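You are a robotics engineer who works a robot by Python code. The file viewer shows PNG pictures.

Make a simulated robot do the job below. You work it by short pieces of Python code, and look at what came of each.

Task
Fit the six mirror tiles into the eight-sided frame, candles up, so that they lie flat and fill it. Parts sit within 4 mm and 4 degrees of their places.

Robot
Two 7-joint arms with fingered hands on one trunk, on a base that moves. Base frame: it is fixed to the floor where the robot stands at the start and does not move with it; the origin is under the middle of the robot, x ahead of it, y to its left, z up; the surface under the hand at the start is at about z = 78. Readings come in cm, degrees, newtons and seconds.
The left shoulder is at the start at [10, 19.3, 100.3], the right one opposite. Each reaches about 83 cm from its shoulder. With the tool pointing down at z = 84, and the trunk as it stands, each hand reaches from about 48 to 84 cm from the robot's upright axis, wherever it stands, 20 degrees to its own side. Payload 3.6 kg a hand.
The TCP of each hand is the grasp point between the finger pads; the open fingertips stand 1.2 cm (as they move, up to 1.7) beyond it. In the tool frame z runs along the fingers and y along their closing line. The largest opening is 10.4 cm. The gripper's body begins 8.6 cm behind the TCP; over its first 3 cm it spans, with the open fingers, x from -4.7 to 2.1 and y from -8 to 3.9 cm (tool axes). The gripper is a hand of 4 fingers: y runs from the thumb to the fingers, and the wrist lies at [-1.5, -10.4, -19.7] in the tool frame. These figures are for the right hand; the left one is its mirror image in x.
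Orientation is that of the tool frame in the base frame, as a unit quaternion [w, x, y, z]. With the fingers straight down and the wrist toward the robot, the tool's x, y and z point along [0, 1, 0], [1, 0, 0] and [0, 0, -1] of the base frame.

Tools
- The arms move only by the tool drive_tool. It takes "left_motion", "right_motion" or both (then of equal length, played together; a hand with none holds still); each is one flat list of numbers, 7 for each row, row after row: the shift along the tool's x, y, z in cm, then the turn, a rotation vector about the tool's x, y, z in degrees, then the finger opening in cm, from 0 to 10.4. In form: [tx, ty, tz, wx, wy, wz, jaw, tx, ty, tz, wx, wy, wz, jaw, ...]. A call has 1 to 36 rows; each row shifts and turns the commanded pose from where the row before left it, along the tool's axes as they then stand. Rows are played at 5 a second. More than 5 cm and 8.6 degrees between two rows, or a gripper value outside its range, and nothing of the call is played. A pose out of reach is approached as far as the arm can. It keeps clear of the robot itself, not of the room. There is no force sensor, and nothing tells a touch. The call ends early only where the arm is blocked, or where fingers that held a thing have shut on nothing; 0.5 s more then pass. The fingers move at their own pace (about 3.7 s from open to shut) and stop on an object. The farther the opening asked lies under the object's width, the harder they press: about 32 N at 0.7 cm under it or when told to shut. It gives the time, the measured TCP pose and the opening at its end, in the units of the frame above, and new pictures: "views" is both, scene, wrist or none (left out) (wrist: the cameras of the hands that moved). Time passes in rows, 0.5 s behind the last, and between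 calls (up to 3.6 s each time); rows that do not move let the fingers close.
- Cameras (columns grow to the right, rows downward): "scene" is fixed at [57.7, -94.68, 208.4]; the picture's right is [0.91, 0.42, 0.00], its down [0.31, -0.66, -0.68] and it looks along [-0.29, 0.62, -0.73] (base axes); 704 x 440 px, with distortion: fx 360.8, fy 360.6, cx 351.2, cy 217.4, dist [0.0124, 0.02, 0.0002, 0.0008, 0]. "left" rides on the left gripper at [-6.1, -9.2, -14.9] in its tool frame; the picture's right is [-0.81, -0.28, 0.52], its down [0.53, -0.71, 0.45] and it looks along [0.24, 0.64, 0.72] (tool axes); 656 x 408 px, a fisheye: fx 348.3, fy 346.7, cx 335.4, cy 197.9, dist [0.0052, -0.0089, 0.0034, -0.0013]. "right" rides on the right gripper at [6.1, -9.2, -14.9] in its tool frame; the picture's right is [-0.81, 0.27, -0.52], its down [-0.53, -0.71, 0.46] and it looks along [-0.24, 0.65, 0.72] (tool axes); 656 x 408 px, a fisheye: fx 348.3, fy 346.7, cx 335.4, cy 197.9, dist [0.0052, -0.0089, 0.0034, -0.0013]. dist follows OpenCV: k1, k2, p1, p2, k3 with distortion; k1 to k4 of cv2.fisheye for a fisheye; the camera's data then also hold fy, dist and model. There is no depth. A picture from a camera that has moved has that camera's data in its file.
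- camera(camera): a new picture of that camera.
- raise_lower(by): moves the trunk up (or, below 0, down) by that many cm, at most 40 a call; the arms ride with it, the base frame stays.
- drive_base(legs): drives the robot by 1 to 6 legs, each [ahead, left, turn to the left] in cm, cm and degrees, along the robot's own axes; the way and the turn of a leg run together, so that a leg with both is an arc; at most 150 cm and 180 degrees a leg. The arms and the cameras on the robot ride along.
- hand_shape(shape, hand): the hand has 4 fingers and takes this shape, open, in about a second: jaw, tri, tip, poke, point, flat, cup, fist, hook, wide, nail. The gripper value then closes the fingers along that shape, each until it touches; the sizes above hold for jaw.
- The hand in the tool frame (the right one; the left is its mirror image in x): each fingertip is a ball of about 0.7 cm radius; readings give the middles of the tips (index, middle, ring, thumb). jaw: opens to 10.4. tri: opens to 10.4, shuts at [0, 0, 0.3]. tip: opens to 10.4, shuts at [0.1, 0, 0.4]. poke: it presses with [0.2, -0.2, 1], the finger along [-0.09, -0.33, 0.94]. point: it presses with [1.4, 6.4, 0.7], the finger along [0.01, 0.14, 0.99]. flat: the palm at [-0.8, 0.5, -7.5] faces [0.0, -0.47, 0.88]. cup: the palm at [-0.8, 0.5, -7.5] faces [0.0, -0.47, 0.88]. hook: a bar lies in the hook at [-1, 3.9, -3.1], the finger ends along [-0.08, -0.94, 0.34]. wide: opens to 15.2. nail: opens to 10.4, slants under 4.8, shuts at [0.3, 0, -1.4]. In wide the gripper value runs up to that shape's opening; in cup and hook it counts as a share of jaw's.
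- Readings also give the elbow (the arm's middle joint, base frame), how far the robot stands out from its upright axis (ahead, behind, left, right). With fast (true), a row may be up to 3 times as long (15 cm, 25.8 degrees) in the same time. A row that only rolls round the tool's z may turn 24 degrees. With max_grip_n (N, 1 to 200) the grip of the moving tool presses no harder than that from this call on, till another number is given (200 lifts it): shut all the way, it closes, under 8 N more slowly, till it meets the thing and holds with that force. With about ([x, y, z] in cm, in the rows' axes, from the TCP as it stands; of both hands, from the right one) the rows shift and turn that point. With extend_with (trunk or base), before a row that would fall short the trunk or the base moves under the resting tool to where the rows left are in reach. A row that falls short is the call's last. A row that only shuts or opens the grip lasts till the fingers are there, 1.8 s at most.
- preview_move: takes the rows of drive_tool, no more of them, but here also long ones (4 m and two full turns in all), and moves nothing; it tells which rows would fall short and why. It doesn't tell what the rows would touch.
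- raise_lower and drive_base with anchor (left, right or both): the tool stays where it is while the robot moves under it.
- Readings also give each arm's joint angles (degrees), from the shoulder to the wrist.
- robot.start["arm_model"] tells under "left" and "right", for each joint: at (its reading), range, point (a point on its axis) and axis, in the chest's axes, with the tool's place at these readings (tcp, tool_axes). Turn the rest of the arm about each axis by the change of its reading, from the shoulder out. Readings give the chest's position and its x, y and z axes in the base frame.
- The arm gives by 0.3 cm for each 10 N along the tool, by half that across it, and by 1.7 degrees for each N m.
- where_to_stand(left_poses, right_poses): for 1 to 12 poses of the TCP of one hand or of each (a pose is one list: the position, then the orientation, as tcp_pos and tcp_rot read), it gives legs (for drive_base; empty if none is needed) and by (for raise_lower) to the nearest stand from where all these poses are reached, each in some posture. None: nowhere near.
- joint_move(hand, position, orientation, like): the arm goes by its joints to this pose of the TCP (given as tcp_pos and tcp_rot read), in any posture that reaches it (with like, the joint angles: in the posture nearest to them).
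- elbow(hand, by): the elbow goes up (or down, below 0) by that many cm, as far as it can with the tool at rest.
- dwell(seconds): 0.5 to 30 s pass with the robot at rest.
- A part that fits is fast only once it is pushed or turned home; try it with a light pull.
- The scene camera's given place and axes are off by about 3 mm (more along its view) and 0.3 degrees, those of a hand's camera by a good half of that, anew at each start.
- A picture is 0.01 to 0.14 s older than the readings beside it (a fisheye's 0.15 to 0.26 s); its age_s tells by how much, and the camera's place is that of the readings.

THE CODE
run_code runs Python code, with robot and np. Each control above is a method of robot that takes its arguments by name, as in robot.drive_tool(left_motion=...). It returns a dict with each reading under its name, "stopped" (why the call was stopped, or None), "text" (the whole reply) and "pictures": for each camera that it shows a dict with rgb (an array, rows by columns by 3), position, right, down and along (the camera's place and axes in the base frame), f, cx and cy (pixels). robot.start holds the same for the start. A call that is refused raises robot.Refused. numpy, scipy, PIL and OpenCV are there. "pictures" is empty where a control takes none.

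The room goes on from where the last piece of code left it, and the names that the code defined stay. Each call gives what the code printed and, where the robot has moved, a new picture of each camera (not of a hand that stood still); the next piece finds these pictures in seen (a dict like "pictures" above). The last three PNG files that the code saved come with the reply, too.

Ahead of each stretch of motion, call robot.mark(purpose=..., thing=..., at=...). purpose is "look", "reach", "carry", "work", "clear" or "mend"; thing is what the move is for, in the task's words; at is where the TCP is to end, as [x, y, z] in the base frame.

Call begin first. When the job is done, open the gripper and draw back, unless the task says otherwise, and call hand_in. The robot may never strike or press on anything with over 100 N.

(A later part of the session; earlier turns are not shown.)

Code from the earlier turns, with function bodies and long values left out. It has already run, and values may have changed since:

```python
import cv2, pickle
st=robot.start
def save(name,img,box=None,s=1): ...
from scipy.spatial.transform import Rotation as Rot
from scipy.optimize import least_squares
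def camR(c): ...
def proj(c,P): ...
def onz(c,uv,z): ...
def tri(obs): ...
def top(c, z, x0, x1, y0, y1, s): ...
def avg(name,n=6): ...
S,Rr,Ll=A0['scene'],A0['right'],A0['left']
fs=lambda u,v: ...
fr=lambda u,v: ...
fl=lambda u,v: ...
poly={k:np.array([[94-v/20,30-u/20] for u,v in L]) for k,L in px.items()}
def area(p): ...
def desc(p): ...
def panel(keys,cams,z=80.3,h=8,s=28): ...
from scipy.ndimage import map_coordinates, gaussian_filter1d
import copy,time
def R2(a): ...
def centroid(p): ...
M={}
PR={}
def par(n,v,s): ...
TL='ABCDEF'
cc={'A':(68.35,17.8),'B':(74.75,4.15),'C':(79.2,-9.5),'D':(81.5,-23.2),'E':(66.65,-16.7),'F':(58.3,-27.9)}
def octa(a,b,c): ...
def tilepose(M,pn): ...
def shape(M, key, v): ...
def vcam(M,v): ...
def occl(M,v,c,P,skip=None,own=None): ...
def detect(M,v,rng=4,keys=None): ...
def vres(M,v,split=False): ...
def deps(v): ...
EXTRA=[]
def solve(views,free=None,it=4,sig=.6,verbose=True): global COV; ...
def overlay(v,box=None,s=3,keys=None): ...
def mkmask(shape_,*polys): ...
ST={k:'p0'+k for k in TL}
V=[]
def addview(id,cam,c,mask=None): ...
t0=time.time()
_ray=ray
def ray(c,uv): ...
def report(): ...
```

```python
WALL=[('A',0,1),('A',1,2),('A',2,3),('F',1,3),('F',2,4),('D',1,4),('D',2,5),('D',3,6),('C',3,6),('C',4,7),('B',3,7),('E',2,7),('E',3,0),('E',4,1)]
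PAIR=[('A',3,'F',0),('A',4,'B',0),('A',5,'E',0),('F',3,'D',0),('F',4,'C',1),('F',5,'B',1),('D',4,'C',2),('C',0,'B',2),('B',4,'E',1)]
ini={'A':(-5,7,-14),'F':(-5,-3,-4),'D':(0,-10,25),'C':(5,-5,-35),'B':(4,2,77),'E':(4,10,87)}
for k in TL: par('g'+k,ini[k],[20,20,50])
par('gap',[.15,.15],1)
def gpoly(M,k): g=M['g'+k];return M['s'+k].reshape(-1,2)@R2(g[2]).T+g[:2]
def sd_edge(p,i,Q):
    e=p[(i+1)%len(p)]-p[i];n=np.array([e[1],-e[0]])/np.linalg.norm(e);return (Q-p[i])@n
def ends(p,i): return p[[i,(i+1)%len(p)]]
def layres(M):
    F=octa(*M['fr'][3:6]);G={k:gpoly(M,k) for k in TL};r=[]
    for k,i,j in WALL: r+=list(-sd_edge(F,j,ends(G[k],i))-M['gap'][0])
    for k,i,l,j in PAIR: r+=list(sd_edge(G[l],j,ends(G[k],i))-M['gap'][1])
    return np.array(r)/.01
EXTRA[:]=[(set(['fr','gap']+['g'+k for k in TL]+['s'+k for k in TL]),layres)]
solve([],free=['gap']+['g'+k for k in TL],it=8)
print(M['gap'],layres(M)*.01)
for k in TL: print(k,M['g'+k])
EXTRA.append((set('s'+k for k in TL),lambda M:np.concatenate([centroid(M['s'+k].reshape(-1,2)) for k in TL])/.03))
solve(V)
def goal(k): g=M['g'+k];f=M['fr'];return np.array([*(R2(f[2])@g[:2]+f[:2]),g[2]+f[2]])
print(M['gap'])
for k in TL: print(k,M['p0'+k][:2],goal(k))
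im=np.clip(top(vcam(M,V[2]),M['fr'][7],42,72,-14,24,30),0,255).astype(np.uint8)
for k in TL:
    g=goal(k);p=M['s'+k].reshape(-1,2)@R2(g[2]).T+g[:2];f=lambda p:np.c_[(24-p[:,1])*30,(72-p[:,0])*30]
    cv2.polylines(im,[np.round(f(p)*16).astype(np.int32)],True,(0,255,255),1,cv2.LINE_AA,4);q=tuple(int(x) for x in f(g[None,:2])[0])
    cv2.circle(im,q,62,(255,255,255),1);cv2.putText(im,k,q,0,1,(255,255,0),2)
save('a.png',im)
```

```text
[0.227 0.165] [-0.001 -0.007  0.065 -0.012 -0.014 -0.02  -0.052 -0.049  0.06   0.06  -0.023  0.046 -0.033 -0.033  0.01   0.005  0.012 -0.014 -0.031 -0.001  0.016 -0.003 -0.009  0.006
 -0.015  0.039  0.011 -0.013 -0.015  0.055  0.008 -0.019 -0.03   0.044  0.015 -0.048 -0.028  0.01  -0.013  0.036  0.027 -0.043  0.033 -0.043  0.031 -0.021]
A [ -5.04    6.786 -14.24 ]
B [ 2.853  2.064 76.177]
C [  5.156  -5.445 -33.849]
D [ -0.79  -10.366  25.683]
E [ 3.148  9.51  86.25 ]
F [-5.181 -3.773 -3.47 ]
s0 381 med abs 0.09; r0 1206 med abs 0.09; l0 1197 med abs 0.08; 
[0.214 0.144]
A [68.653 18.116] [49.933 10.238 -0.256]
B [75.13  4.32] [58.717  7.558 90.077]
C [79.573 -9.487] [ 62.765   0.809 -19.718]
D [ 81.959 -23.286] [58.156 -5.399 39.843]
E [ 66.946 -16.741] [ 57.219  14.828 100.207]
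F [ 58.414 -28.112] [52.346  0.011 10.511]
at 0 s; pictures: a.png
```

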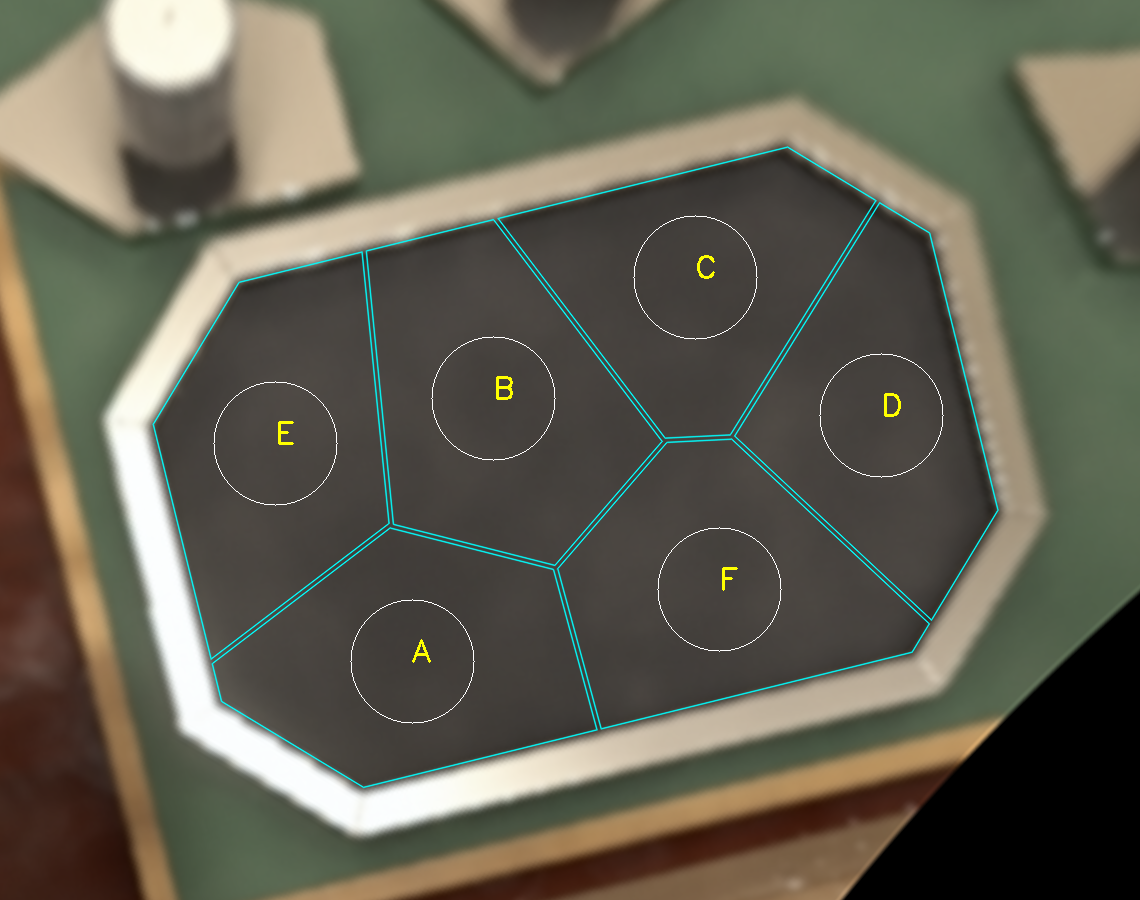

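```python
AM=st['arm_model']
R0=np.array([[0,1,0],[1,0,0],[0,0,-1.]]).T
def Rt(psi): return Rot.from_euler('z',psi,degrees=True).as_matrix()@R0
def quat(R): q=Rot.from_matrix(R).as_quat();return [q[3],*q[:3]]
def q2R(q): return Rot.from_quat([*q[1:],q[0]]).as_matrix()
def rodr(a,t):
    K=np.array([[0,-a[2],a[1]],[a[2],0,-a[0]],[-a[1],a[0],0]]);return np.eye(3)+np.sin(t)*K+(1-np.cos(t))*K@K
def fk(h,q,rd=st):
    m=AM[h];R=np.array(rd['chest axes']).T;t=np.array(rd['chest position'],float);ax=[];pt=[]
    for i in range(7):
        a=np.array(m['axis'][i]);a=a/np.linalg.norm(a);p=np.array(m['point'][i]);ax.append(R@a);pt.append(R@p+t)
        Ri=rodr(a,np.radians(q[i]-m['at'][i]));t=t+R@(p-Ri@p);R=R@Ri
    return R@m['tcp']+t,R@np.array(m['tool_axes']).T,np.array(ax),np.array(pt)
def ik(h,p,R,q0=None,rd=st,mg=2):
    rg=np.array(AM[h]['range']);lo,hi=rg[:,0]+mg,rg[:,1]-mg;q0=np.clip(AM[h]['at'] if q0 is None else q0,lo+.1,hi-.1)
    def f(q):
        P,Q,_,_=fk(h,q,rd);return np.r_[P-p,30*Rot.from_matrix(Q@R.T).as_rotvec(),.002*(q-q0)]
    def J(q):
        P,Q,ax,pt=fk(h,q,rd);return np.vstack([np.cross(ax,P-pt).T*np.pi/180,30*ax.T*np.pi/180,.002*np.eye(7)])
    r=least_squares(f,q0,J,bounds=(lo,hi),max_nfev=60);return r.x,np.linalg.norm(r.fun[:6])
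ps=list(range(-135,136,15))
print('             ',' '.join('%4d'%p for p in ps))
for h in ['right','left']:
    for k in TL:
        for nm,xy in (('pick ',M['p0'+k][:2]),('place',goal(k)[:2])):
            row=[]
            for p in ps:
                q,e=ik(h,[*xy,82.5],Rt(p));q2,e2=ik(h,[*xy,91],Rt(p),q)
                row.append('%4d'%q[3] if max(e,e2)<.05 else ('   l' if e<.05 else '   .'))
            print(h.ljust(5),k,nm,' '.join(row))
```

```text
-135 -120 -105  -90  -75  -60  -45  -30  -15    0   15   30   45   60   75   90  105  120  135
right A pick     .    .    .    .    .    .    .    .    .    .    l   34    .    .    .    .    .    .    .
right A place    .    .    .    l   67   77   86   94  101  106  109  110  108  105    .    .    .    .    .
right B pick     .    .    .    .    .    .    .    .    l   35   37    .    .    .    .    .    .    .    .
right B place    .    .    .    .    l   59   71   80   87   91   94   93   91    .    .    .    .    .    .
right C pick     .    .    .    .    .    .    .    .    l    l    .    .    .    .    .    .    .    .    .
right C place    .    .    .    l   49   62   73   81   87   91   91   90   86    .    .    .    .    .    .
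right D pick     .    .    .    .    .    .    .    .    .    .    .    .    .    .    .    .    .    .    .
right D place    l    l   59   69   79   88   95  102  106  108  108  106  102    .    .    .    .    .    .
right E pick     .    .    l   49   63   73   81   86   89   90   87    l    .    .    .    .    .    .    .
right E place    .    .    .    .    .    .    l   66   75   81   85   86   84   80    .    .    .    .    .
right F pick    60   70   80   88   96  103  108  110  111  109  106    .    .    .    .    .    .    .    .
right F place   54   61   68   77   85   93  101  108  113  116  117  117  114  109    .    .    .    .    .
left  A pick     .    .    .    .   42   57   68   76   82   85   84   82   76   68   56   40    .    .    .
left  A place   84   90   97  104  111  117  123  127  130  130  128  125  120  114  107  100   93    l    .
left  B pick     .    .    .    .    .    .   33   46   52   53   49   39    .    .    .    .    .    .    .
left  B place   46   58   68   78   87   95  101  106  108  109  107  103   97   89   81   71   61   50    l
left  C pick     .    .    .    .    .    .    .    .    .    .    .    .    .    .    .    .    .    .    .
left  C place    .    l   45   60   71   80   87   91   93   93   89   84   76   66   53   36    .    .    .
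left  D pick     .    .    .    .    .    .    .    .    .    .    .    .    .    .    .    .    .    .    .
left  D place   30   49   62   73   82   89   95   98   98   96   92   86   77   67   55    l    .    .    .
left  E pick     .    .    .    .    .   34   45   50   49   43    .    .    .    .    .    .    .    .    .
left  E place   56   64   73   82   90   98  105  110  114  115  115  112  107  101   93   85   76   67   59
left  F pick     .    .    .    .    .    l    l    .    .    .    .    .    .    .    .    .    .    .    .
left  F place   70   78   87   95  102  109  114  117  118  116  113  108  101   94   85   77   69   61    .
at 0 s; pictures: none, as the robot has not moved
```

```python
def pose(xy,z,psi): return [float(xy[0]),float(xy[1]),z,*map(float,quat(Rt(psi)))]
for k,psi in [('D',-15),('C',5)]:
    for z in (82.5,88,92):
        print(k,z,robot.where_to_stand(right_poses=[pose(M['p0'+k],z,psi)])['text'].replace('\n',' | '))
def row(p0,Ra,p1,Rb,w): return [*(Ra.T@(np.array(p1)-p0)),*np.degrees(Rot.from_matrix(Ra.T@Rb).as_rotvec()),w]
r=robot.preview_move(right_motion=[float(x) for x in row(np.array(st['right_tcp_pos']),q2R(st['right_tcp_rot']),[*M['p0D'][:2],86],Rt(-15),8)])
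print(r['text'])
cS=vcam(M,V[0])
im=np.clip(top(cS,8,-50,100,-70,70,6),0,255).astype(np.uint8)
for x in range(-40,100,20): cv2.line(im,(0,(100-x)*6),(840,(100-x)*6),(0,255,255),1);cv2.putText(im,str(x),(2,(100-x)*6-2),0,.5,(0,255,255))
for y in range(-60,70,20): cv2.line(im,((70-y)*6,0),((70-y)*6,900),(0,255,255),1);cv2.putText(im,str(y),((70-y)*6+2,12),0,.5,(0,255,255))
save('a.png',im)
save('b.png',S['rgb'],(250,110,620,440),3)
```

```text
D 82.5 legs: [[15.0, 0.0, 0.0]] | by: 0.0
D 88 legs: [[15.0, 0.0, 0.0]] | by: 0.0
D 92 legs: [[15.0, 0.0, 0.0]] | by: 0.0
C 82.5 legs: [[15.0, 0.0, 0.0]] | by: 0.0
C 88 legs: [[15.0, 0.0, 0.0]] | by: 0.0
C 92 legs: [[15.0, 0.0, 0.0]] | by: 0.0
right hand would fall short: row 1 (row 1: the arm is stretched; short by 2.0 cm and 1.0 degrees; no clear posture reaches the last pose from here; it does with the base 10.0 cm ahead and 0.0 to the left; it does with the tool turned by [15.0, -26.0, 0.0] degrees about the base axes; with extend_with the robot looks for a place from which the rows are in reach)
right fingertips at the last pose, as now bent (base frame): [[87.8, -24.3, 85.7], [87.5, -26.0, 85.6], [87.0, -27.6, 86.0], [76.3, -21.8, 85.8]]
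at 0 s; pictures: scene, a.png, b.png
```

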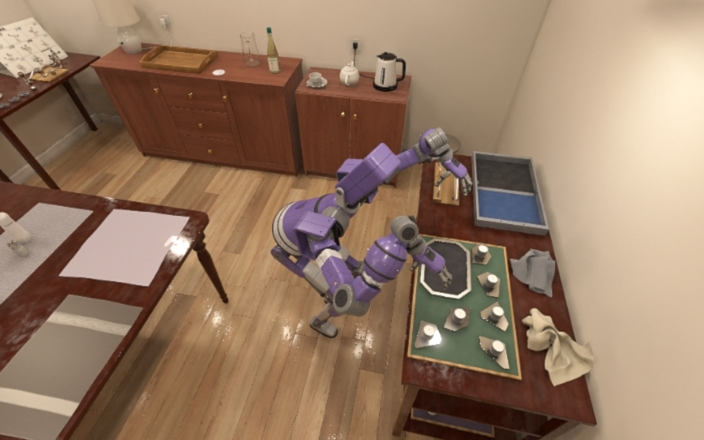

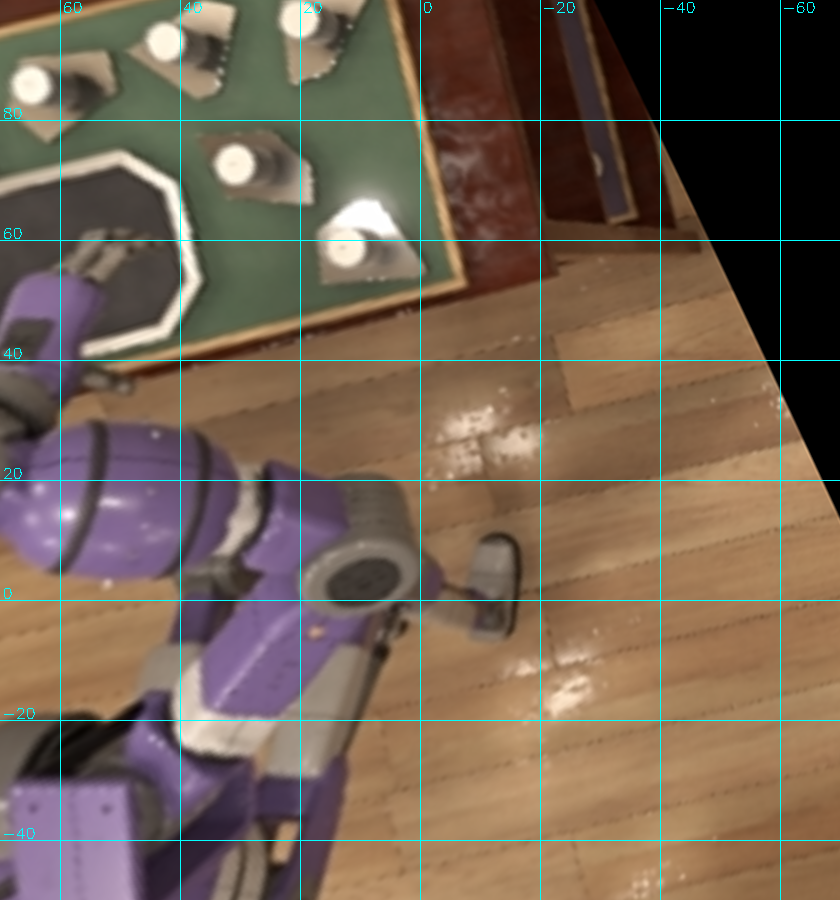

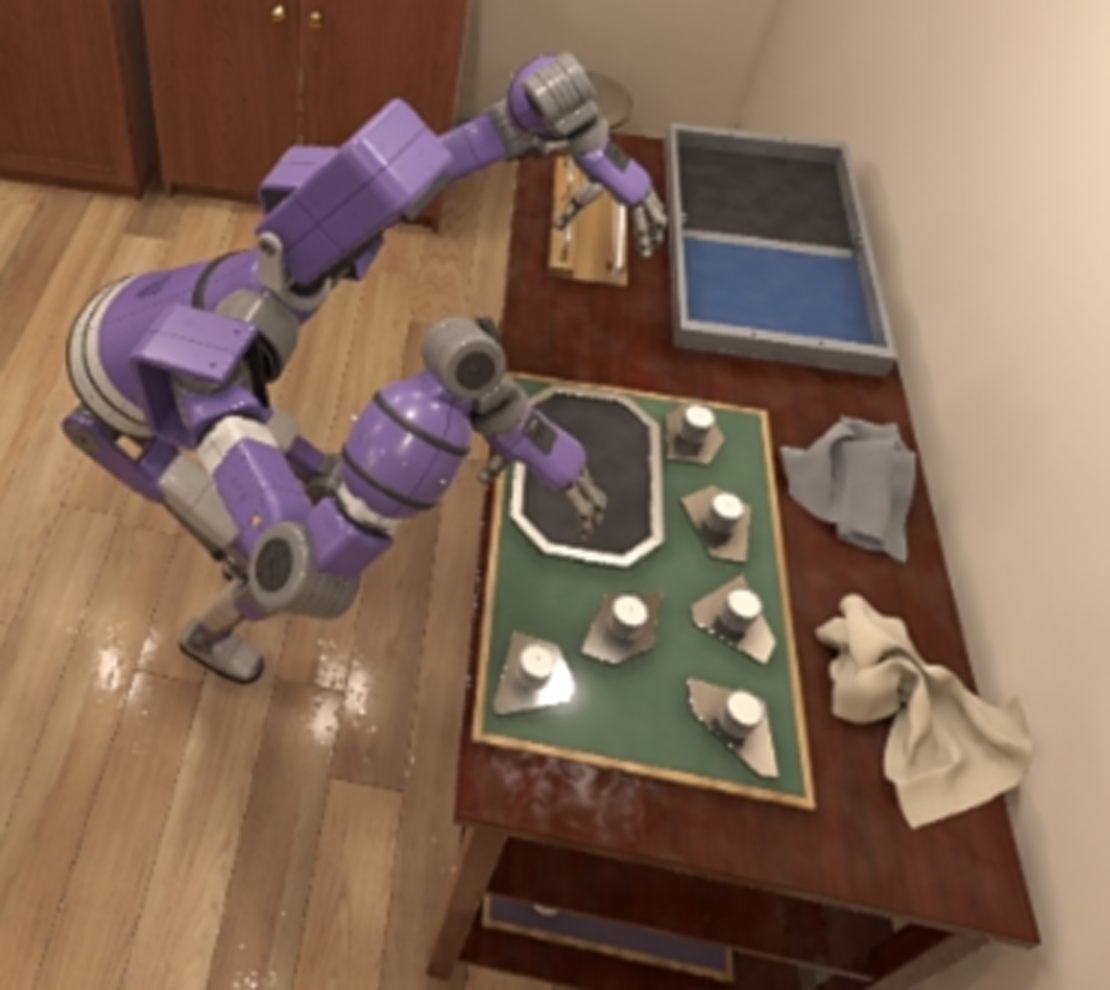

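```python
rd2=dict(st);rd2['chest position']=list(np.array(st['chest position'])+[10,0,0])
ps=list(range(-90,91,10))
print('             ',' '.join('%4d'%p for p in ps))
for h,ks in [('right','ECFD'),('left','AB')]:
    for k in ks:
        for nm,xy in (('pick ',M['p0'+k][:2]),('place',goal(k)[:2])):
            row_=[]
            for p in ps:
                q,e=ik(h,[*xy,82.3],Rt(p),rd=rd2);q2,e2=ik(h,[*xy,90],Rt(p),q,rd=rd2)
                row_.append('%4d'%q[3] if max(e,e2)<.05 else ('   l' if e<.05 else '   .'))
            print(h.ljust(5),k,nm,' '.join(row_))
plan={'E':('right',-62),'A':('left',-50),'B':('left',-55),'C':('right',10),'F':('right',0),'D':('right',-25)}
PP={'left':[],'right':[]}
for k,(h,psi) in plan.items():
    PP[h]+=[pose(M['p0'+k],89,psi),pose(goal(k),89,psi+goal(k)[2]),pose(goal(k),82.5,psi+goal(k)[2])]
print(robot.where_to_stand(left_poses=PP['left'],right_poses=PP['right'])['text'])
```

```text
-90  -80  -70  -60  -50  -40  -30  -20  -10    0   10   20   30   40   50   60   70   80   90
right E pick    88   93   98  103  107  111  113  115  116  116  115  113  111    l    .    .    .    .    .
right E place    .    .    .    l   77   83   89   94   98  102  105  107  108  108  106  104  101    .    .
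right C pick     .    l   44   54   62   68   73   76   78   79   79   77   74    .    .    .    .    .    .
right C place   74   80   86   91   96  101  106  109  112  114  115  116  115  113  111  107    .    .    .
right F pick   115  119  123  127  130  132  133  134  133  132  129  126    l    .    .    .    .    .    .
right F place  100  104  109  113  117  122  126  129  132  135  137  137  137  136  134  131  128    .    .
right D pick     .   35   48   56   63   68   71   73   73   72   70    .    .    .    .    .    .    .    .
right D place   97  102  106  111  115  120  123  126  129  130  131  131  129  127  124  121    .    .    .
left  A pick    75   81   87   93   98  102  106  109  111  112  112  111  110  107  104   99   95   89   83
left  A place  128  132  136  140    .    .    .    .    .    .    .    .    .  141  137  133  129    .    .
left  B pick    50   59   67   74   79   83   87   89   90   89   88   85   82   77   71   64   56   46   32
left  B place  107  112  116  120  124  127  129  131  131  131  130  128  125  121  117  113  108  104   99
legs: [[15.0, -15.0, 0.0]]
by: 0.0
at 0 s; pictures: scene
```

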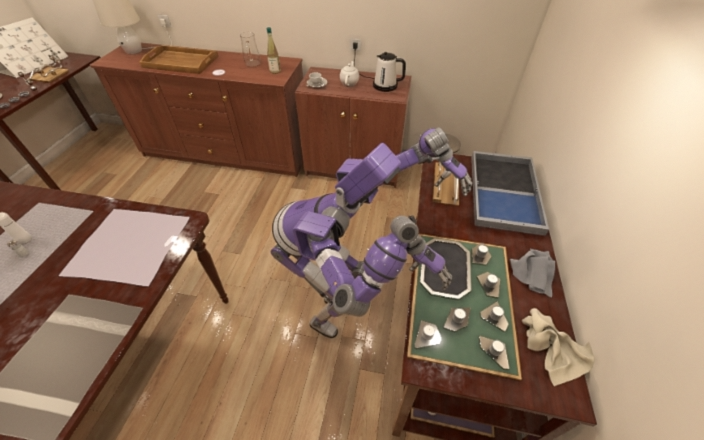

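```python
rd2['chest position']=list(np.array(st['chest position'])+[7,-3,0])
allok=True
for k,(h,psi) in plan.items():
    for xy,p in ((M['p0'+k][:2],psi),(goal(k)[:2],psi+goal(k)[2])):
        for z in (82.3,90):
            q,e=ik(h,[*xy,z],Rt(p),rd=rd2);allok&=e<.05
            print(k,h,round(p),z,np.round(q),round(e,2),np.round(fk(h,q,rd2)[3][3]))
if allok:
    robot.mark(purpose='reach',thing='mirror tiles',at=[59.4,-24.2,106.5])
    r=robot.drive_base(legs=[[7,-3,0]]);print(r['text'])
    r=robot.hand_shape(shape='tri',hand='right');print(r['text']);RD=r
```

```text
E right -62 82.3 [ 129.   26.  -89.   92. -119.  113.  -59.] 0.0 [ 46. -33. 101.]
E right -62 90 [ 143.   25.  -94.   89. -108.  113.  -61.] 0.0 [ 46. -33. 108.]
E right 38 82.3 [ 114.    2.  -73.   97. -131.   84. -130.] 0.0 [ 48. -20.  94.]
E right 38 90 [ 123.   -0.  -67.   94. -123.   89. -132.] 0.0 [ 48. -20.  99.]
A left -50 82.3 [105.  50. -53.  88.  86. -73. -19.] 0.0 [38. 39. 94.]
A left -50 90 [114.  48. -50.  85.  88. -83. -17.] 0.0 [40. 38. 97.]
A left -50 82.3 [107.  68. -63. 137.  79. -65.  18.] 0.0 [31. 44. 97.]
A left -50 90 [113.  63. -51. 134.  91. -78.  19.] 0.0 [33. 43. 98.]
B left -55 82.3 [113.  25. -58.  67.  80. -72. -21.] 0.0 [46. 27. 95.]
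B left -55 90 [121.  23. -56.  63.  82. -80. -20.] 0.0 [47. 26. 99.]
B left 35 82.3 [ 125.   34.  -83.  120.   56. -113.  113.] 0.0 [45. 31. 99.]
B left 35 90 [ 139.   33.  -84.  117.   69. -113.  111.] 0.0 [ 44.  31. 106.]
C right 10 82.3 [ 116.   19.  -65.   67. -129.   74. -147.] 0.0 [ 47. -30.  96.]
C right 10 90 [ 124.   17.  -62.   63. -125.   80. -150.] 0.0 [ 48. -29. 100.]
C right -10 82.3 [ 114.   12.  -72.  102. -139.  107.  -96.] 0.0 [ 47. -26.  94.]
C right -10 90 [ 123.   11.  -67.   99. -131.  112.  -98.] 0.0 [ 48. -25.  99.]
F right 0 82.3 [ 103.   71.  -58.  128. -121.   79. -126.] 0.0 [ 29. -51.  96.]
F right 0 90 [ 111.   67.  -50.  125. -112.   91. -130.] 0.0 [ 31. -50.  98.]
F right 11 82.3 [ 110.   20.  -70.  128. -135.  109. -100.] 0.0 [ 46. -30.  92.]
F right 11 90 [ 120.   18.  -64.  125. -122.  113. -100.] 0.0 [ 48. -29.  98.]
D right -25 82.3 [ 118.   25.  -66.   60. -138.   81. -124.] 0.0 [ 46. -33.  97.]
D right -25 90 [ 127.   23.  -65.   56. -135.   87. -128.] 0.0 [ 47. -32. 101.]
D right 15 82.3 [ 108.   31.  -65.  123. -132.   96. -117.] 0.0 [ 44. -36.  92.]
D right 15 90 [ 118.   29.  -60.  120. -122.  102. -118.] 0.0 [ 45. -35.  97.]
clock: 1.3
left_tcp_pos: [55.37, 18.77, 108.42]
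left_tcp_rot: [-0.001, 0.706, 0.709, -0.001]
left_width: 10.38
left_shape: jaw
left_fingertips: [[-0.63, 5.76, 0.29], [1.11, 5.88, 0.44], [2.81, 6.09, -0.07], [0.02, -5.94, 0.19]]
left_joint angles: [142.3, 50.5, -50.1, 108.8, 83.0, -115.2, 51.8]
left_elbow: [37.22, 38.85, 107.6]
right_tcp_pos: [59.37, -24.17, 106.31]
right_tcp_rot: [0.0, 0.706, 0.708, 0.0]
right_width: 10.36
right_shape: jaw
right_fingertips: [[0.65, 5.8, 0.32], [-1.07, 5.89, 0.4], [-2.77, 5.85, 0.05], [-0.04, -5.91, 0.23]]
right_joint angles: [134.1, 46.0, -45.4, 105.0, -106.3, 115.0, -132.9]
right_elbow: [39.51, -43.39, 104.9]
trunk travel left (down, up): [-23.1, 30.5]
robot x, y, heading: [7.25, -3.29, 0.4]
stands out: [60.1, 29.4, 49.7, 48.1]
chest position: [15.38, -3.14, 101.52]
chest axes: [[0.7903, 0.0018, -0.6127], [-0.0021, 1.0, 0.0002], [0.6127, 0.0011, 0.7903]]
clock: 2.2
left_tcp_pos: [55.35, 18.78, 108.45]
left_tcp_rot: [0.0, 0.706, 0.709, -0.001]
left_width: 10.38
left_shape: jaw
left_fingertips: [[-0.63, 5.76, 0.29], [1.11, 5.88, 0.44], [2.81, 6.09, -0.07], [0.02, -5.94, 0.19]]
left_joint angles: [142.3, 50.5, -50.1, 108.8, 83.0, -115.2, 51.8]
left_elbow: [37.34, 39.18, 107.67]
right_tcp_pos: [59.34, -24.17, 106.35]
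right_tcp_rot: [0.0, 0.706, 0.708, 0.0]
right_width: 10.21
right_shape: tri
right_fingertips: [[0.82, 5.81, 0.29], [-0.91, 5.87, 0.36], [-2.48, -0.8, -5.03], [0.01, -5.98, 0.21]]
right_joint angles: [134.1, 46.0, -45.4, 105.0, -106.3, 115.0, -132.9]
right_elbow: [39.51, -43.39, 104.9]
trunk travel left (down, up): [-23.1, 30.5]
robot x, y, heading: [7.29, -3.31, 0.4]
stands out: [60.0, 29.4, 49.7, 48.1]
chest position: [15.37, -3.13, 101.53]
chest axes: [[0.7907, 0.0017, -0.6123], [-0.0021, 1.0, 0.0], [0.6123, 0.0013, 0.7907]]
at 2 s; pictures: scene, right, left
```

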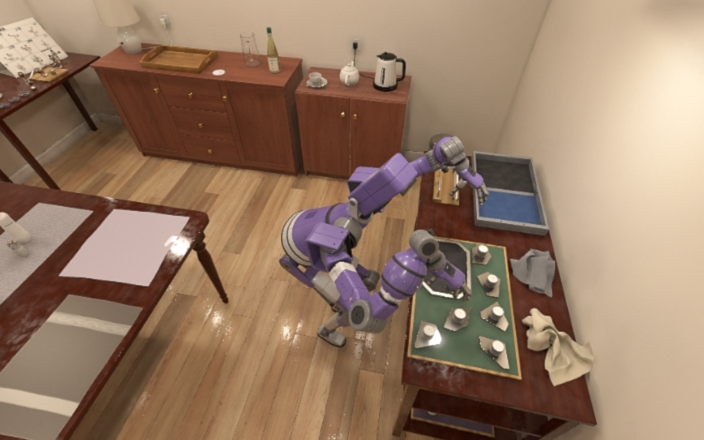

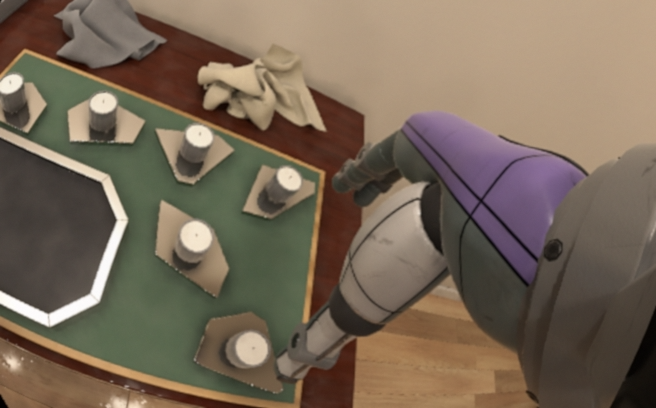

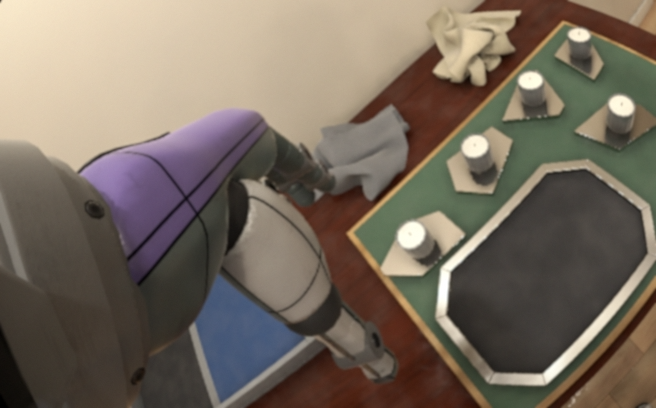

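```python
HM={'right':V[1]['mask'],'left':V[2]['mask']}
def look(cam,id,n=5,rngs=(5,3,2),mask='auto'):
    v=addview(id,cam,avg(cam,n),HM.get(cam) if isinstance(mask,str) else mask)
    for rng in rngs:
        detect(M,v,rng)
        if cam!='scene': solve([v],free=['v_'+id],verbose=False)
    return v
v1=look('right','r1');v2=look('left','l1');solve(V);report()
from scipy.spatial.transform import Slerp
from scipy.interpolate import PchipInterpolator
CMD={h:[np.array(RD[h+'_tcp_pos'],float),q2R(RD[h+'_tcp_rot']),10.4] for h in('left','right')}
def path(h,wps,v=4.0,w=7.5,n=None,ease=True):
    # wps: (pos,R,opening); a smooth way through them
    Pp=np.array([CMD[h][0]]+[np.array(x[0],float) for x in wps]);Rs=Rot.from_matrix([CMD[h][1]]+[x[1] for x in wps]);Ww=[CMD[h][2]]+[x[2] for x in wps]
    d=np.maximum(np.linalg.norm(np.diff(Pp,axis=0),axis=1)/v,np.degrees((Rs[:-1].inv()*Rs[1:]).magnitude())/w)+1e-6
    s=np.r_[0,np.cumsum(d)];N=n or max(1,int(np.ceil(s[-1]*(1.15 if ease else 1))))
    while True:
        u=np.linspace(0,1,N+1);u=(.55*u+.45*(3*u**2-2*u**3)) if ease else u;u=np.clip(u*s[-1],0,s[-1])
        p=PchipInterpolator(s,Pp)(u);R=Slerp(s,Rs)(u).as_matrix();ww=np.interp(u,s,Ww)
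        rows=np.array([row(p[i],R[i],p[i+1],R[i+1],ww[i+1]) for i in range(N)])
        if np.linalg.norm(rows[:,:3],axis=1).max()<4.95 and np.linalg.norm(rows[:,3:6],axis=1).max()<8.5: break
        N+=1
    return rows,[Pp[-1],Rs[-1].as_matrix(),Ww[-1]]
def yawof(R): return np.degrees(np.arctan2(R[1,1],R[0,1]))
def show(h,r=None):
    r=r or RD;R=q2R(r[h+'_tcp_rot']);p=np.array(r[h+'_tcp_pos'])
    print(h,'t',r['clock'],'pos',p,'err',p-CMD[h][0],'yaw %.2f'%yawof(R),'roterr',np.degrees(Rot.from_matrix(R@CMD[h][1].T).as_rotvec()),'w',r[h+'_width'],'\n   q',r[h+'_joint angles'],'elbow',r[h+'_elbow'],'chest',r['chest position'],'\n   tips',r[h+'_fingertips'],'stopped:',r['stopped'])
def go(preview=False,v=4.0,w=7.5,n=None,ease=True,opts={},**hw):
    global RD
    N=max(len(path(h,x,v,w,n,ease)[0]) for h,x in hw.items());pl={h:path(h,x,v,w,N,ease) for h,x in hw.items()}
    a={h+'_motion':[float(x) for x in pl[h][0].ravel()] for h in pl}
    if preview: t=robot.preview_move(**a)['text'];print(N,t);return t
    RD=robot.drive_tool(**a,**opts)
    for h in pl: CMD[h]=pl[h][1];show(h)
    if RD['stopped'] or 'short' in RD['text']: print(RD['text'])
    return RD
pE=M['p0E'][:2]
go(preview=True,right=[([*pE,88.5],Rt(-58),7.0),([*pE,82.3],Rt(-58),7.0)])
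```

```text
s0 381 med abs 0.10; r0 1206 med abs 0.10; l0 1197 med abs 0.10; r1 1209 med abs 0.13; l1 1372 med abs 0.10; 
m_scene [ 0.175 -0.009  0.833 -0.157  0.142 -0.262] [0.249 0.241 0.445 0.088 0.097 0.124]
m_left [-0.07   0.015  0.13  -0.035 -0.02   0.109] [0.132 0.13  0.188 0.081 0.08  0.088]
m_right [ 0.12   0.112 -0.173  0.157  0.077  0.048] [0.127 0.123 0.186 0.086 0.076 0.089]
b_left [-0.23] [0.05]
b_right [-0.334] [0.052]
b_scene [-0.068] [0.038]
mat [66.177 -5.1   13.881 19.441 29.387  0.96  79.104] [0.182 0.126 0.105 0.069 0.102 0.019 0.242]
fr [56.512  4.829 13.835  8.879 13.539  4.038  1.302 80.659] [0.167 0.128 0.11  0.032 0.048 0.017 0.015 0.236]
th [80.225  3.871  1.894] [0.238 0.024 0.011]
p0A [68.711 18.1    0.     0.     0.     0.   ] [0.19  0.153 0.001 0.001 0.001 0.001]
p0B [75.187  4.304  0.     0.     0.     0.   ] [0.199 0.136 0.001 0.001 0.001 0.001]
p0C [79.622 -9.498  0.     0.     0.     0.   ] [0.209 0.134 0.001 0.001 0.001 0.001]
p0D [ 82.006 -23.288   0.      0.      0.      0.   ] [0.217 0.147 0.001 0.001 0.001 0.001]
p0E [ 66.991 -16.74    0.      0.      0.      0.   ] [0.181 0.131 0.001 0.001 0.001 0.001]
p0F [ 58.463 -28.093   0.      0.      0.      0.   ] [0.17  0.144 0.001 0.001 0.001 0.001]
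bev [0.063 0.202] [0.035 0.025]
v_r0 [ 0.006  0.039  0.017 -0.022  0.037 -0.001] [0.038 0.04  0.038 0.058 0.057 0.055]
v_l0 [-0.022 -0.036  0.047  0.044 -0.054  0.043] [0.039 0.04  0.038 0.057 0.058 0.055]
gA [ -5.026   6.814 -13.954] [0.029 0.037 0.239]
gB [ 2.868  2.112 76.147] [0.023 0.025 0.298]
gC [  5.159  -5.43  -33.676] [0.032 0.038 0.262]
gD [ -0.797 -10.343  26.098] [0.031 0.047 0.264]
gE [ 3.15   9.521 86.364] [0.027 0.043 0.219]
gF [-5.114 -3.69  -3.525] [0.03  0.028 0.253]
gap [0.199 0.109] [0.026 0.035]
v_r1 [ 0.005 -0.03  -0.022  0.057 -0.02   0.012] [0.039 0.04  0.038 0.058 0.057 0.055]
v_l1 [ 0.016  0.037 -0.043 -0.052  0.049 -0.019] [0.039 0.04  0.038 0.057 0.058 0.055]
A area 72.9 len [1.3  5.55 8.02 5.56 5.65 7.46] ang [113.6 135.  135.   88.8 119.3 128.3] dir [-166.  -121.1  -76.    15.2   75.9  127.5] [ 0.016 -0.016]
B area 74.8 len [5.56 5.48 9.29 4.43 9.18] ang [109.8 116.8 102.1 113.   98.3] dir [ 165.8 -131.   -53.1   13.8   95.5] [-0.005  0.007]
C area 68.6 len [9.22 2.22 9.22 3.47 9.92] ang [ 67.  123.5 125.2  89.3 135. ] dir [-123.3  -66.8  -12.    78.7  123.7] [0.011 0.008]
D area 66.0 len [9.01 4.34 9.51 1.96 9.18] ang [101.4  77.9 135.  135.   90.7] dir [-173.2  -71.1  -26.1   18.9  108.2] [0.    0.016]
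E area 70.4 len [7.49 9.11 4.26 5.54 8.09] ang [ 66.4 121.9  81.7 135.  135. ] dir [-152.8  -94.7    3.7   48.6   93.6] [-0.002  0.006]
F area 72.8 len [ 5.58 10.71  1.1   9.02  2.22  5.53] ang [124.   91.2 135.  102.1 133.4 134.4] dir [-175.3  -86.5  -41.5   36.4   83.   128.7] [0.003 0.025]
11 every row is in reach
right fingertips at the last pose, as now bent (base frame): [[70.8, -21.3, 82.1], [69.4, -22.3, 82.0], [64.5, -17.4, 87.4], [63.9, -11.7, 82.2]]
at 2 s; pictures: scene
```

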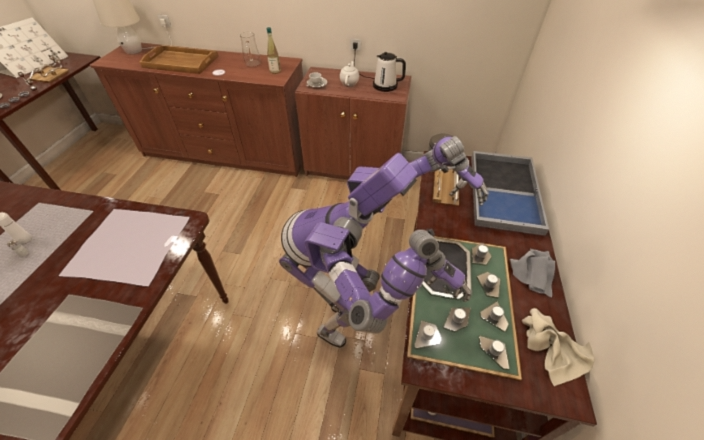

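```python
robot.mark(purpose='reach',thing='mirror tile',at=[*map(float,pE),82.3])
go(right=[([*pE,87.5],Rt(-58),6.6)])
v=look('right','r2',rngs=(6,3,2));print(M['v_r2']);save('a.png',overlay(v,s=2))
```

```text
right t 4.5 pos [ 66.93 -16.77  87.47] err [-0.061 -0.03  -0.03 ] yaw -57.95 roterr [-0.063  0.22   0.048] w 6.67 
   q [146.5, 25.8, -103.4, 92.4, -105.0, 103.9, -60.6] elbow [45.03, -33.03, 108.93] chest [15.34, -3.13, 101.54] 
   tips [[0.94, 3.95, 0.43], [-0.95, 3.95, 0.38], [-2.45, -0.69, -5.59], [-0.01, -4.05, 0.28]] stopped: None
[ 0.312 -0.041 -0.273  0.424 -0.288 -0.824]
at 5 s; pictures: scene, right, a.png
```

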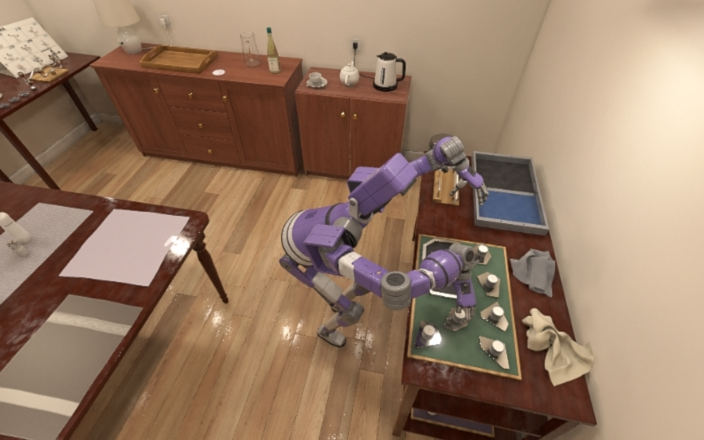

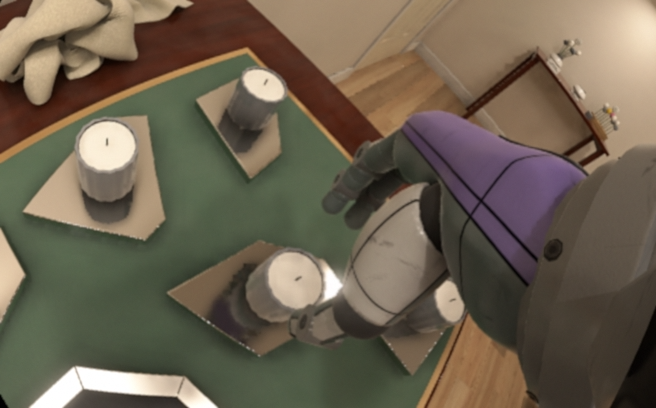

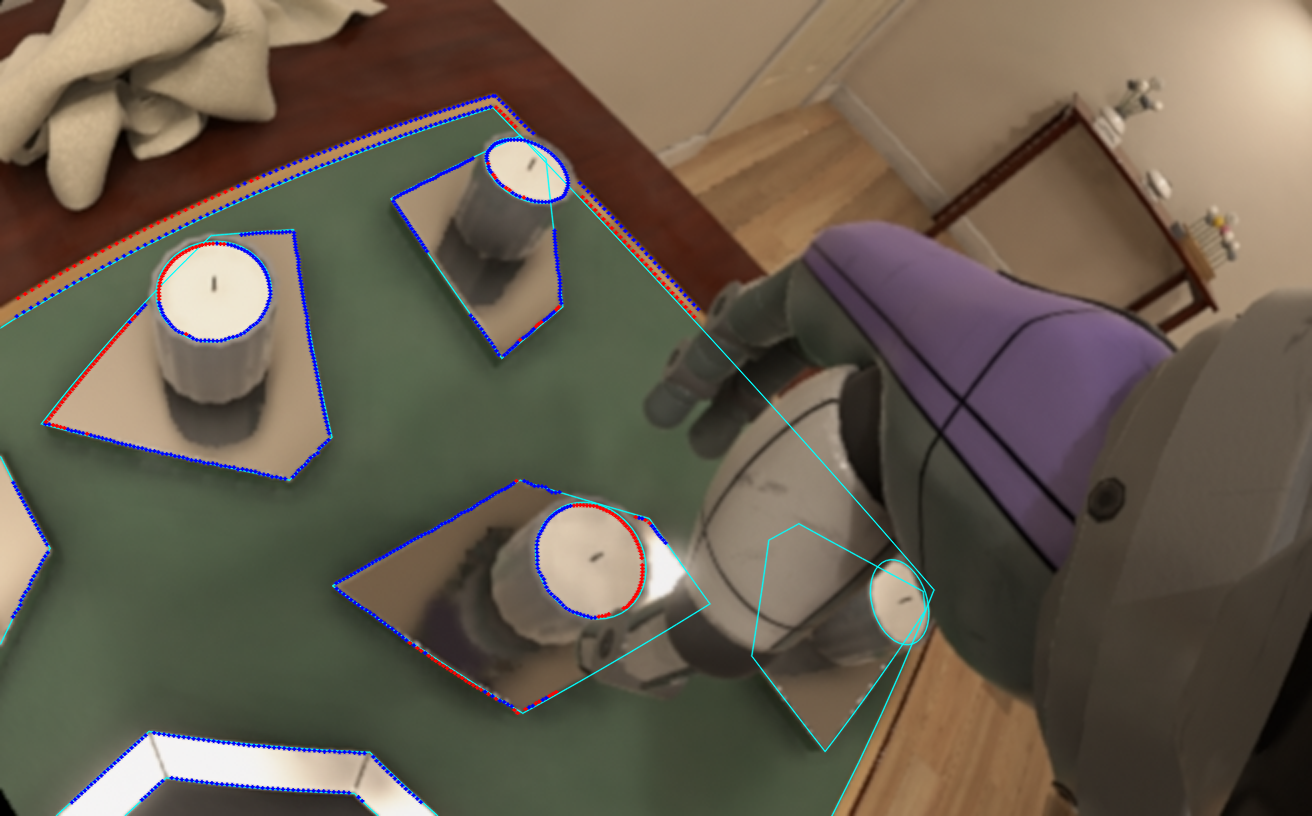

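```python
v['mask']=mkmask(Rr['rgb'].shape,[(318,205),(330,175),(356,140),(410,105),(656,100),(656,408),(520,408),(470,300),(440,275),(410,315),(380,345),(320,352),(286,340),(286,312),(335,292),(345,255),(345,228)])
HM['right']=v['mask']
solve(V,it=6);detect(M,v,3);solve(V,it=6);report()
save('a.png',overlay(v,s=2));save('b.png',v['c']['rgb'],(10,100,370,370),4)
```

```text
s0 381 med abs 0.11; r0 1206 med abs 0.10; l0 1197 med abs 0.12; r1 1209 med abs 0.12; l1 1372 med abs 0.12; r2 1072 med abs 0.21; 
s0 381 med abs 0.12; r0 1206 med abs 0.11; l0 1197 med abs 0.12; r1 1209 med abs 0.12; l1 1372 med abs 0.12; r2 1220 med abs 0.21; 
m_scene [ 0.05   0.074 -0.054 -0.144  0.139 -0.14 ] [0.237 0.234 0.298 0.083 0.094 0.115]
m_left [-0.221  0.159  0.335 -0.017  0.072  0.168] [0.115 0.111 0.143 0.077 0.074 0.085]
m_right [ 0.145  0.072 -0.096  0.142 -0.043 -0.188] [0.099 0.085 0.124 0.07  0.065 0.081]
b_left [0.032] [0.028]
b_right [-0.104] [0.033]
b_scene [0.045] [0.034]
mat [66.377 -5.077 13.794 19.512 29.573  0.83  78.574] [0.075 0.075 0.099 0.042 0.062 0.012 0.172]
fr [56.635  4.959 13.743  8.972 13.677  4.092  1.267 80.13 ] [0.083 0.088 0.103 0.02  0.029 0.012 0.008 0.169]
th [79.682  3.929  1.86 ] [0.17  0.017 0.006]
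p0A [68.962 18.32   0.     0.     0.     0.   ] [0.1   0.11  0.001 0.001 0.001 0.001]
p0B [75.466  4.397  0.     0.     0.     0.   ] [0.087 0.09  0.001 0.001 0.001 0.001]
p0C [79.903 -9.551  0.     0.     0.     0.   ] [0.079 0.075 0.001 0.001 0.001 0.001]
p0D [ 82.293 -23.457   0.      0.      0.      0.   ] [0.078 0.07  0.001 0.001 0.001 0.001]
p0E [ 67.173 -16.807   0.      0.      0.      0.   ] [0.066 0.063 0.001 0.001 0.001 0.001]
p0F [ 58.566 -28.263   0.      0.      0.      0.   ] [0.064 0.062 0.001 0.001 0.001 0.001]
bev [0.034 0.129] [0.028 0.022]
v_r0 [-0.048  0.084  0.036 -0.16   0.159  0.257] [0.037 0.039 0.037 0.051 0.05  0.047]
v_l0 [-0.033 -0.009  0.031  0.04  -0.05   0.053] [0.039 0.04  0.037 0.057 0.057 0.055]
gA [ -5.095   6.878 -13.824] [0.023 0.029 0.22 ]
gB [ 2.902  2.112 75.964] [0.021 0.02  0.235]
gC [  5.214  -5.503 -33.701] [0.023 0.028 0.188]
gD [ -0.816 -10.469  26.177] [0.025 0.033 0.216]
gE [ 3.181  9.592 86.472] [0.021 0.03  0.165]
gF [-5.157 -3.75  -3.585] [0.023 0.024 0.217]
gap [0.234 0.205] [0.02  0.028]
v_r1 [-0.012 -0.004  0.055 -0.082  0.103  0.264] [0.038 0.039 0.034 0.051 0.051 0.047]
v_l1 [ 0.014  0.023 -0.022 -0.044  0.066 -0.016] [0.039 0.039 0.037 0.057 0.058 0.055]
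v_r2 [ 0.073 -0.073 -0.093  0.274 -0.271 -0.562] [0.047 0.044 0.044 0.051 0.053 0.048]
A area 72.7 len [1.24 5.59 8.02 5.54 5.58 7.57] ang [113.3 135.  135.   88.8 119.4 128.4] dir [-166.2 -121.2  -76.2   15.    75.5  127.1] [ 0.014 -0.02 ]
B area 74.8 len [5.54 5.48 9.33 4.4  9.21] ang [109.8 116.8 102.1 112.8  98.5] dir [ 165.7 -131.1  -53.2   14.    95.5] [-0.003  0.006]
C area 68.4 len [9.21 2.18 9.24 3.49 9.89] ang [ 67.3 122.7 126.2  88.9 135. ] dir [-123.6  -66.2  -12.4   78.7  123.7] [0.021 0.004]
D area 65.8 len [9.03 4.35 9.55 1.89 9.18] ang [101.2  77.7 135.  135.   91.1] dir [-173.4  -71.1  -26.1   18.8  107.8] [0.006 0.029]
E area 70.9 len [7.46 9.22 4.26 5.59 8.11] ang [ 66.7 121.8  81.5 135.1 135. ] dir [-153.2  -95.     3.6   48.5   93.5] [0.016 0.013]
F area 73.0 len [ 5.6  10.75  1.06  9.09  2.17  5.55] ang [123.8  91.1 135.  102.3 132.7 135.2] dir [-175.3  -86.4  -41.4   36.3   83.6  128.5] [-0.013  0.05 ]
at 5 s; pictures: a.png, b.png
```

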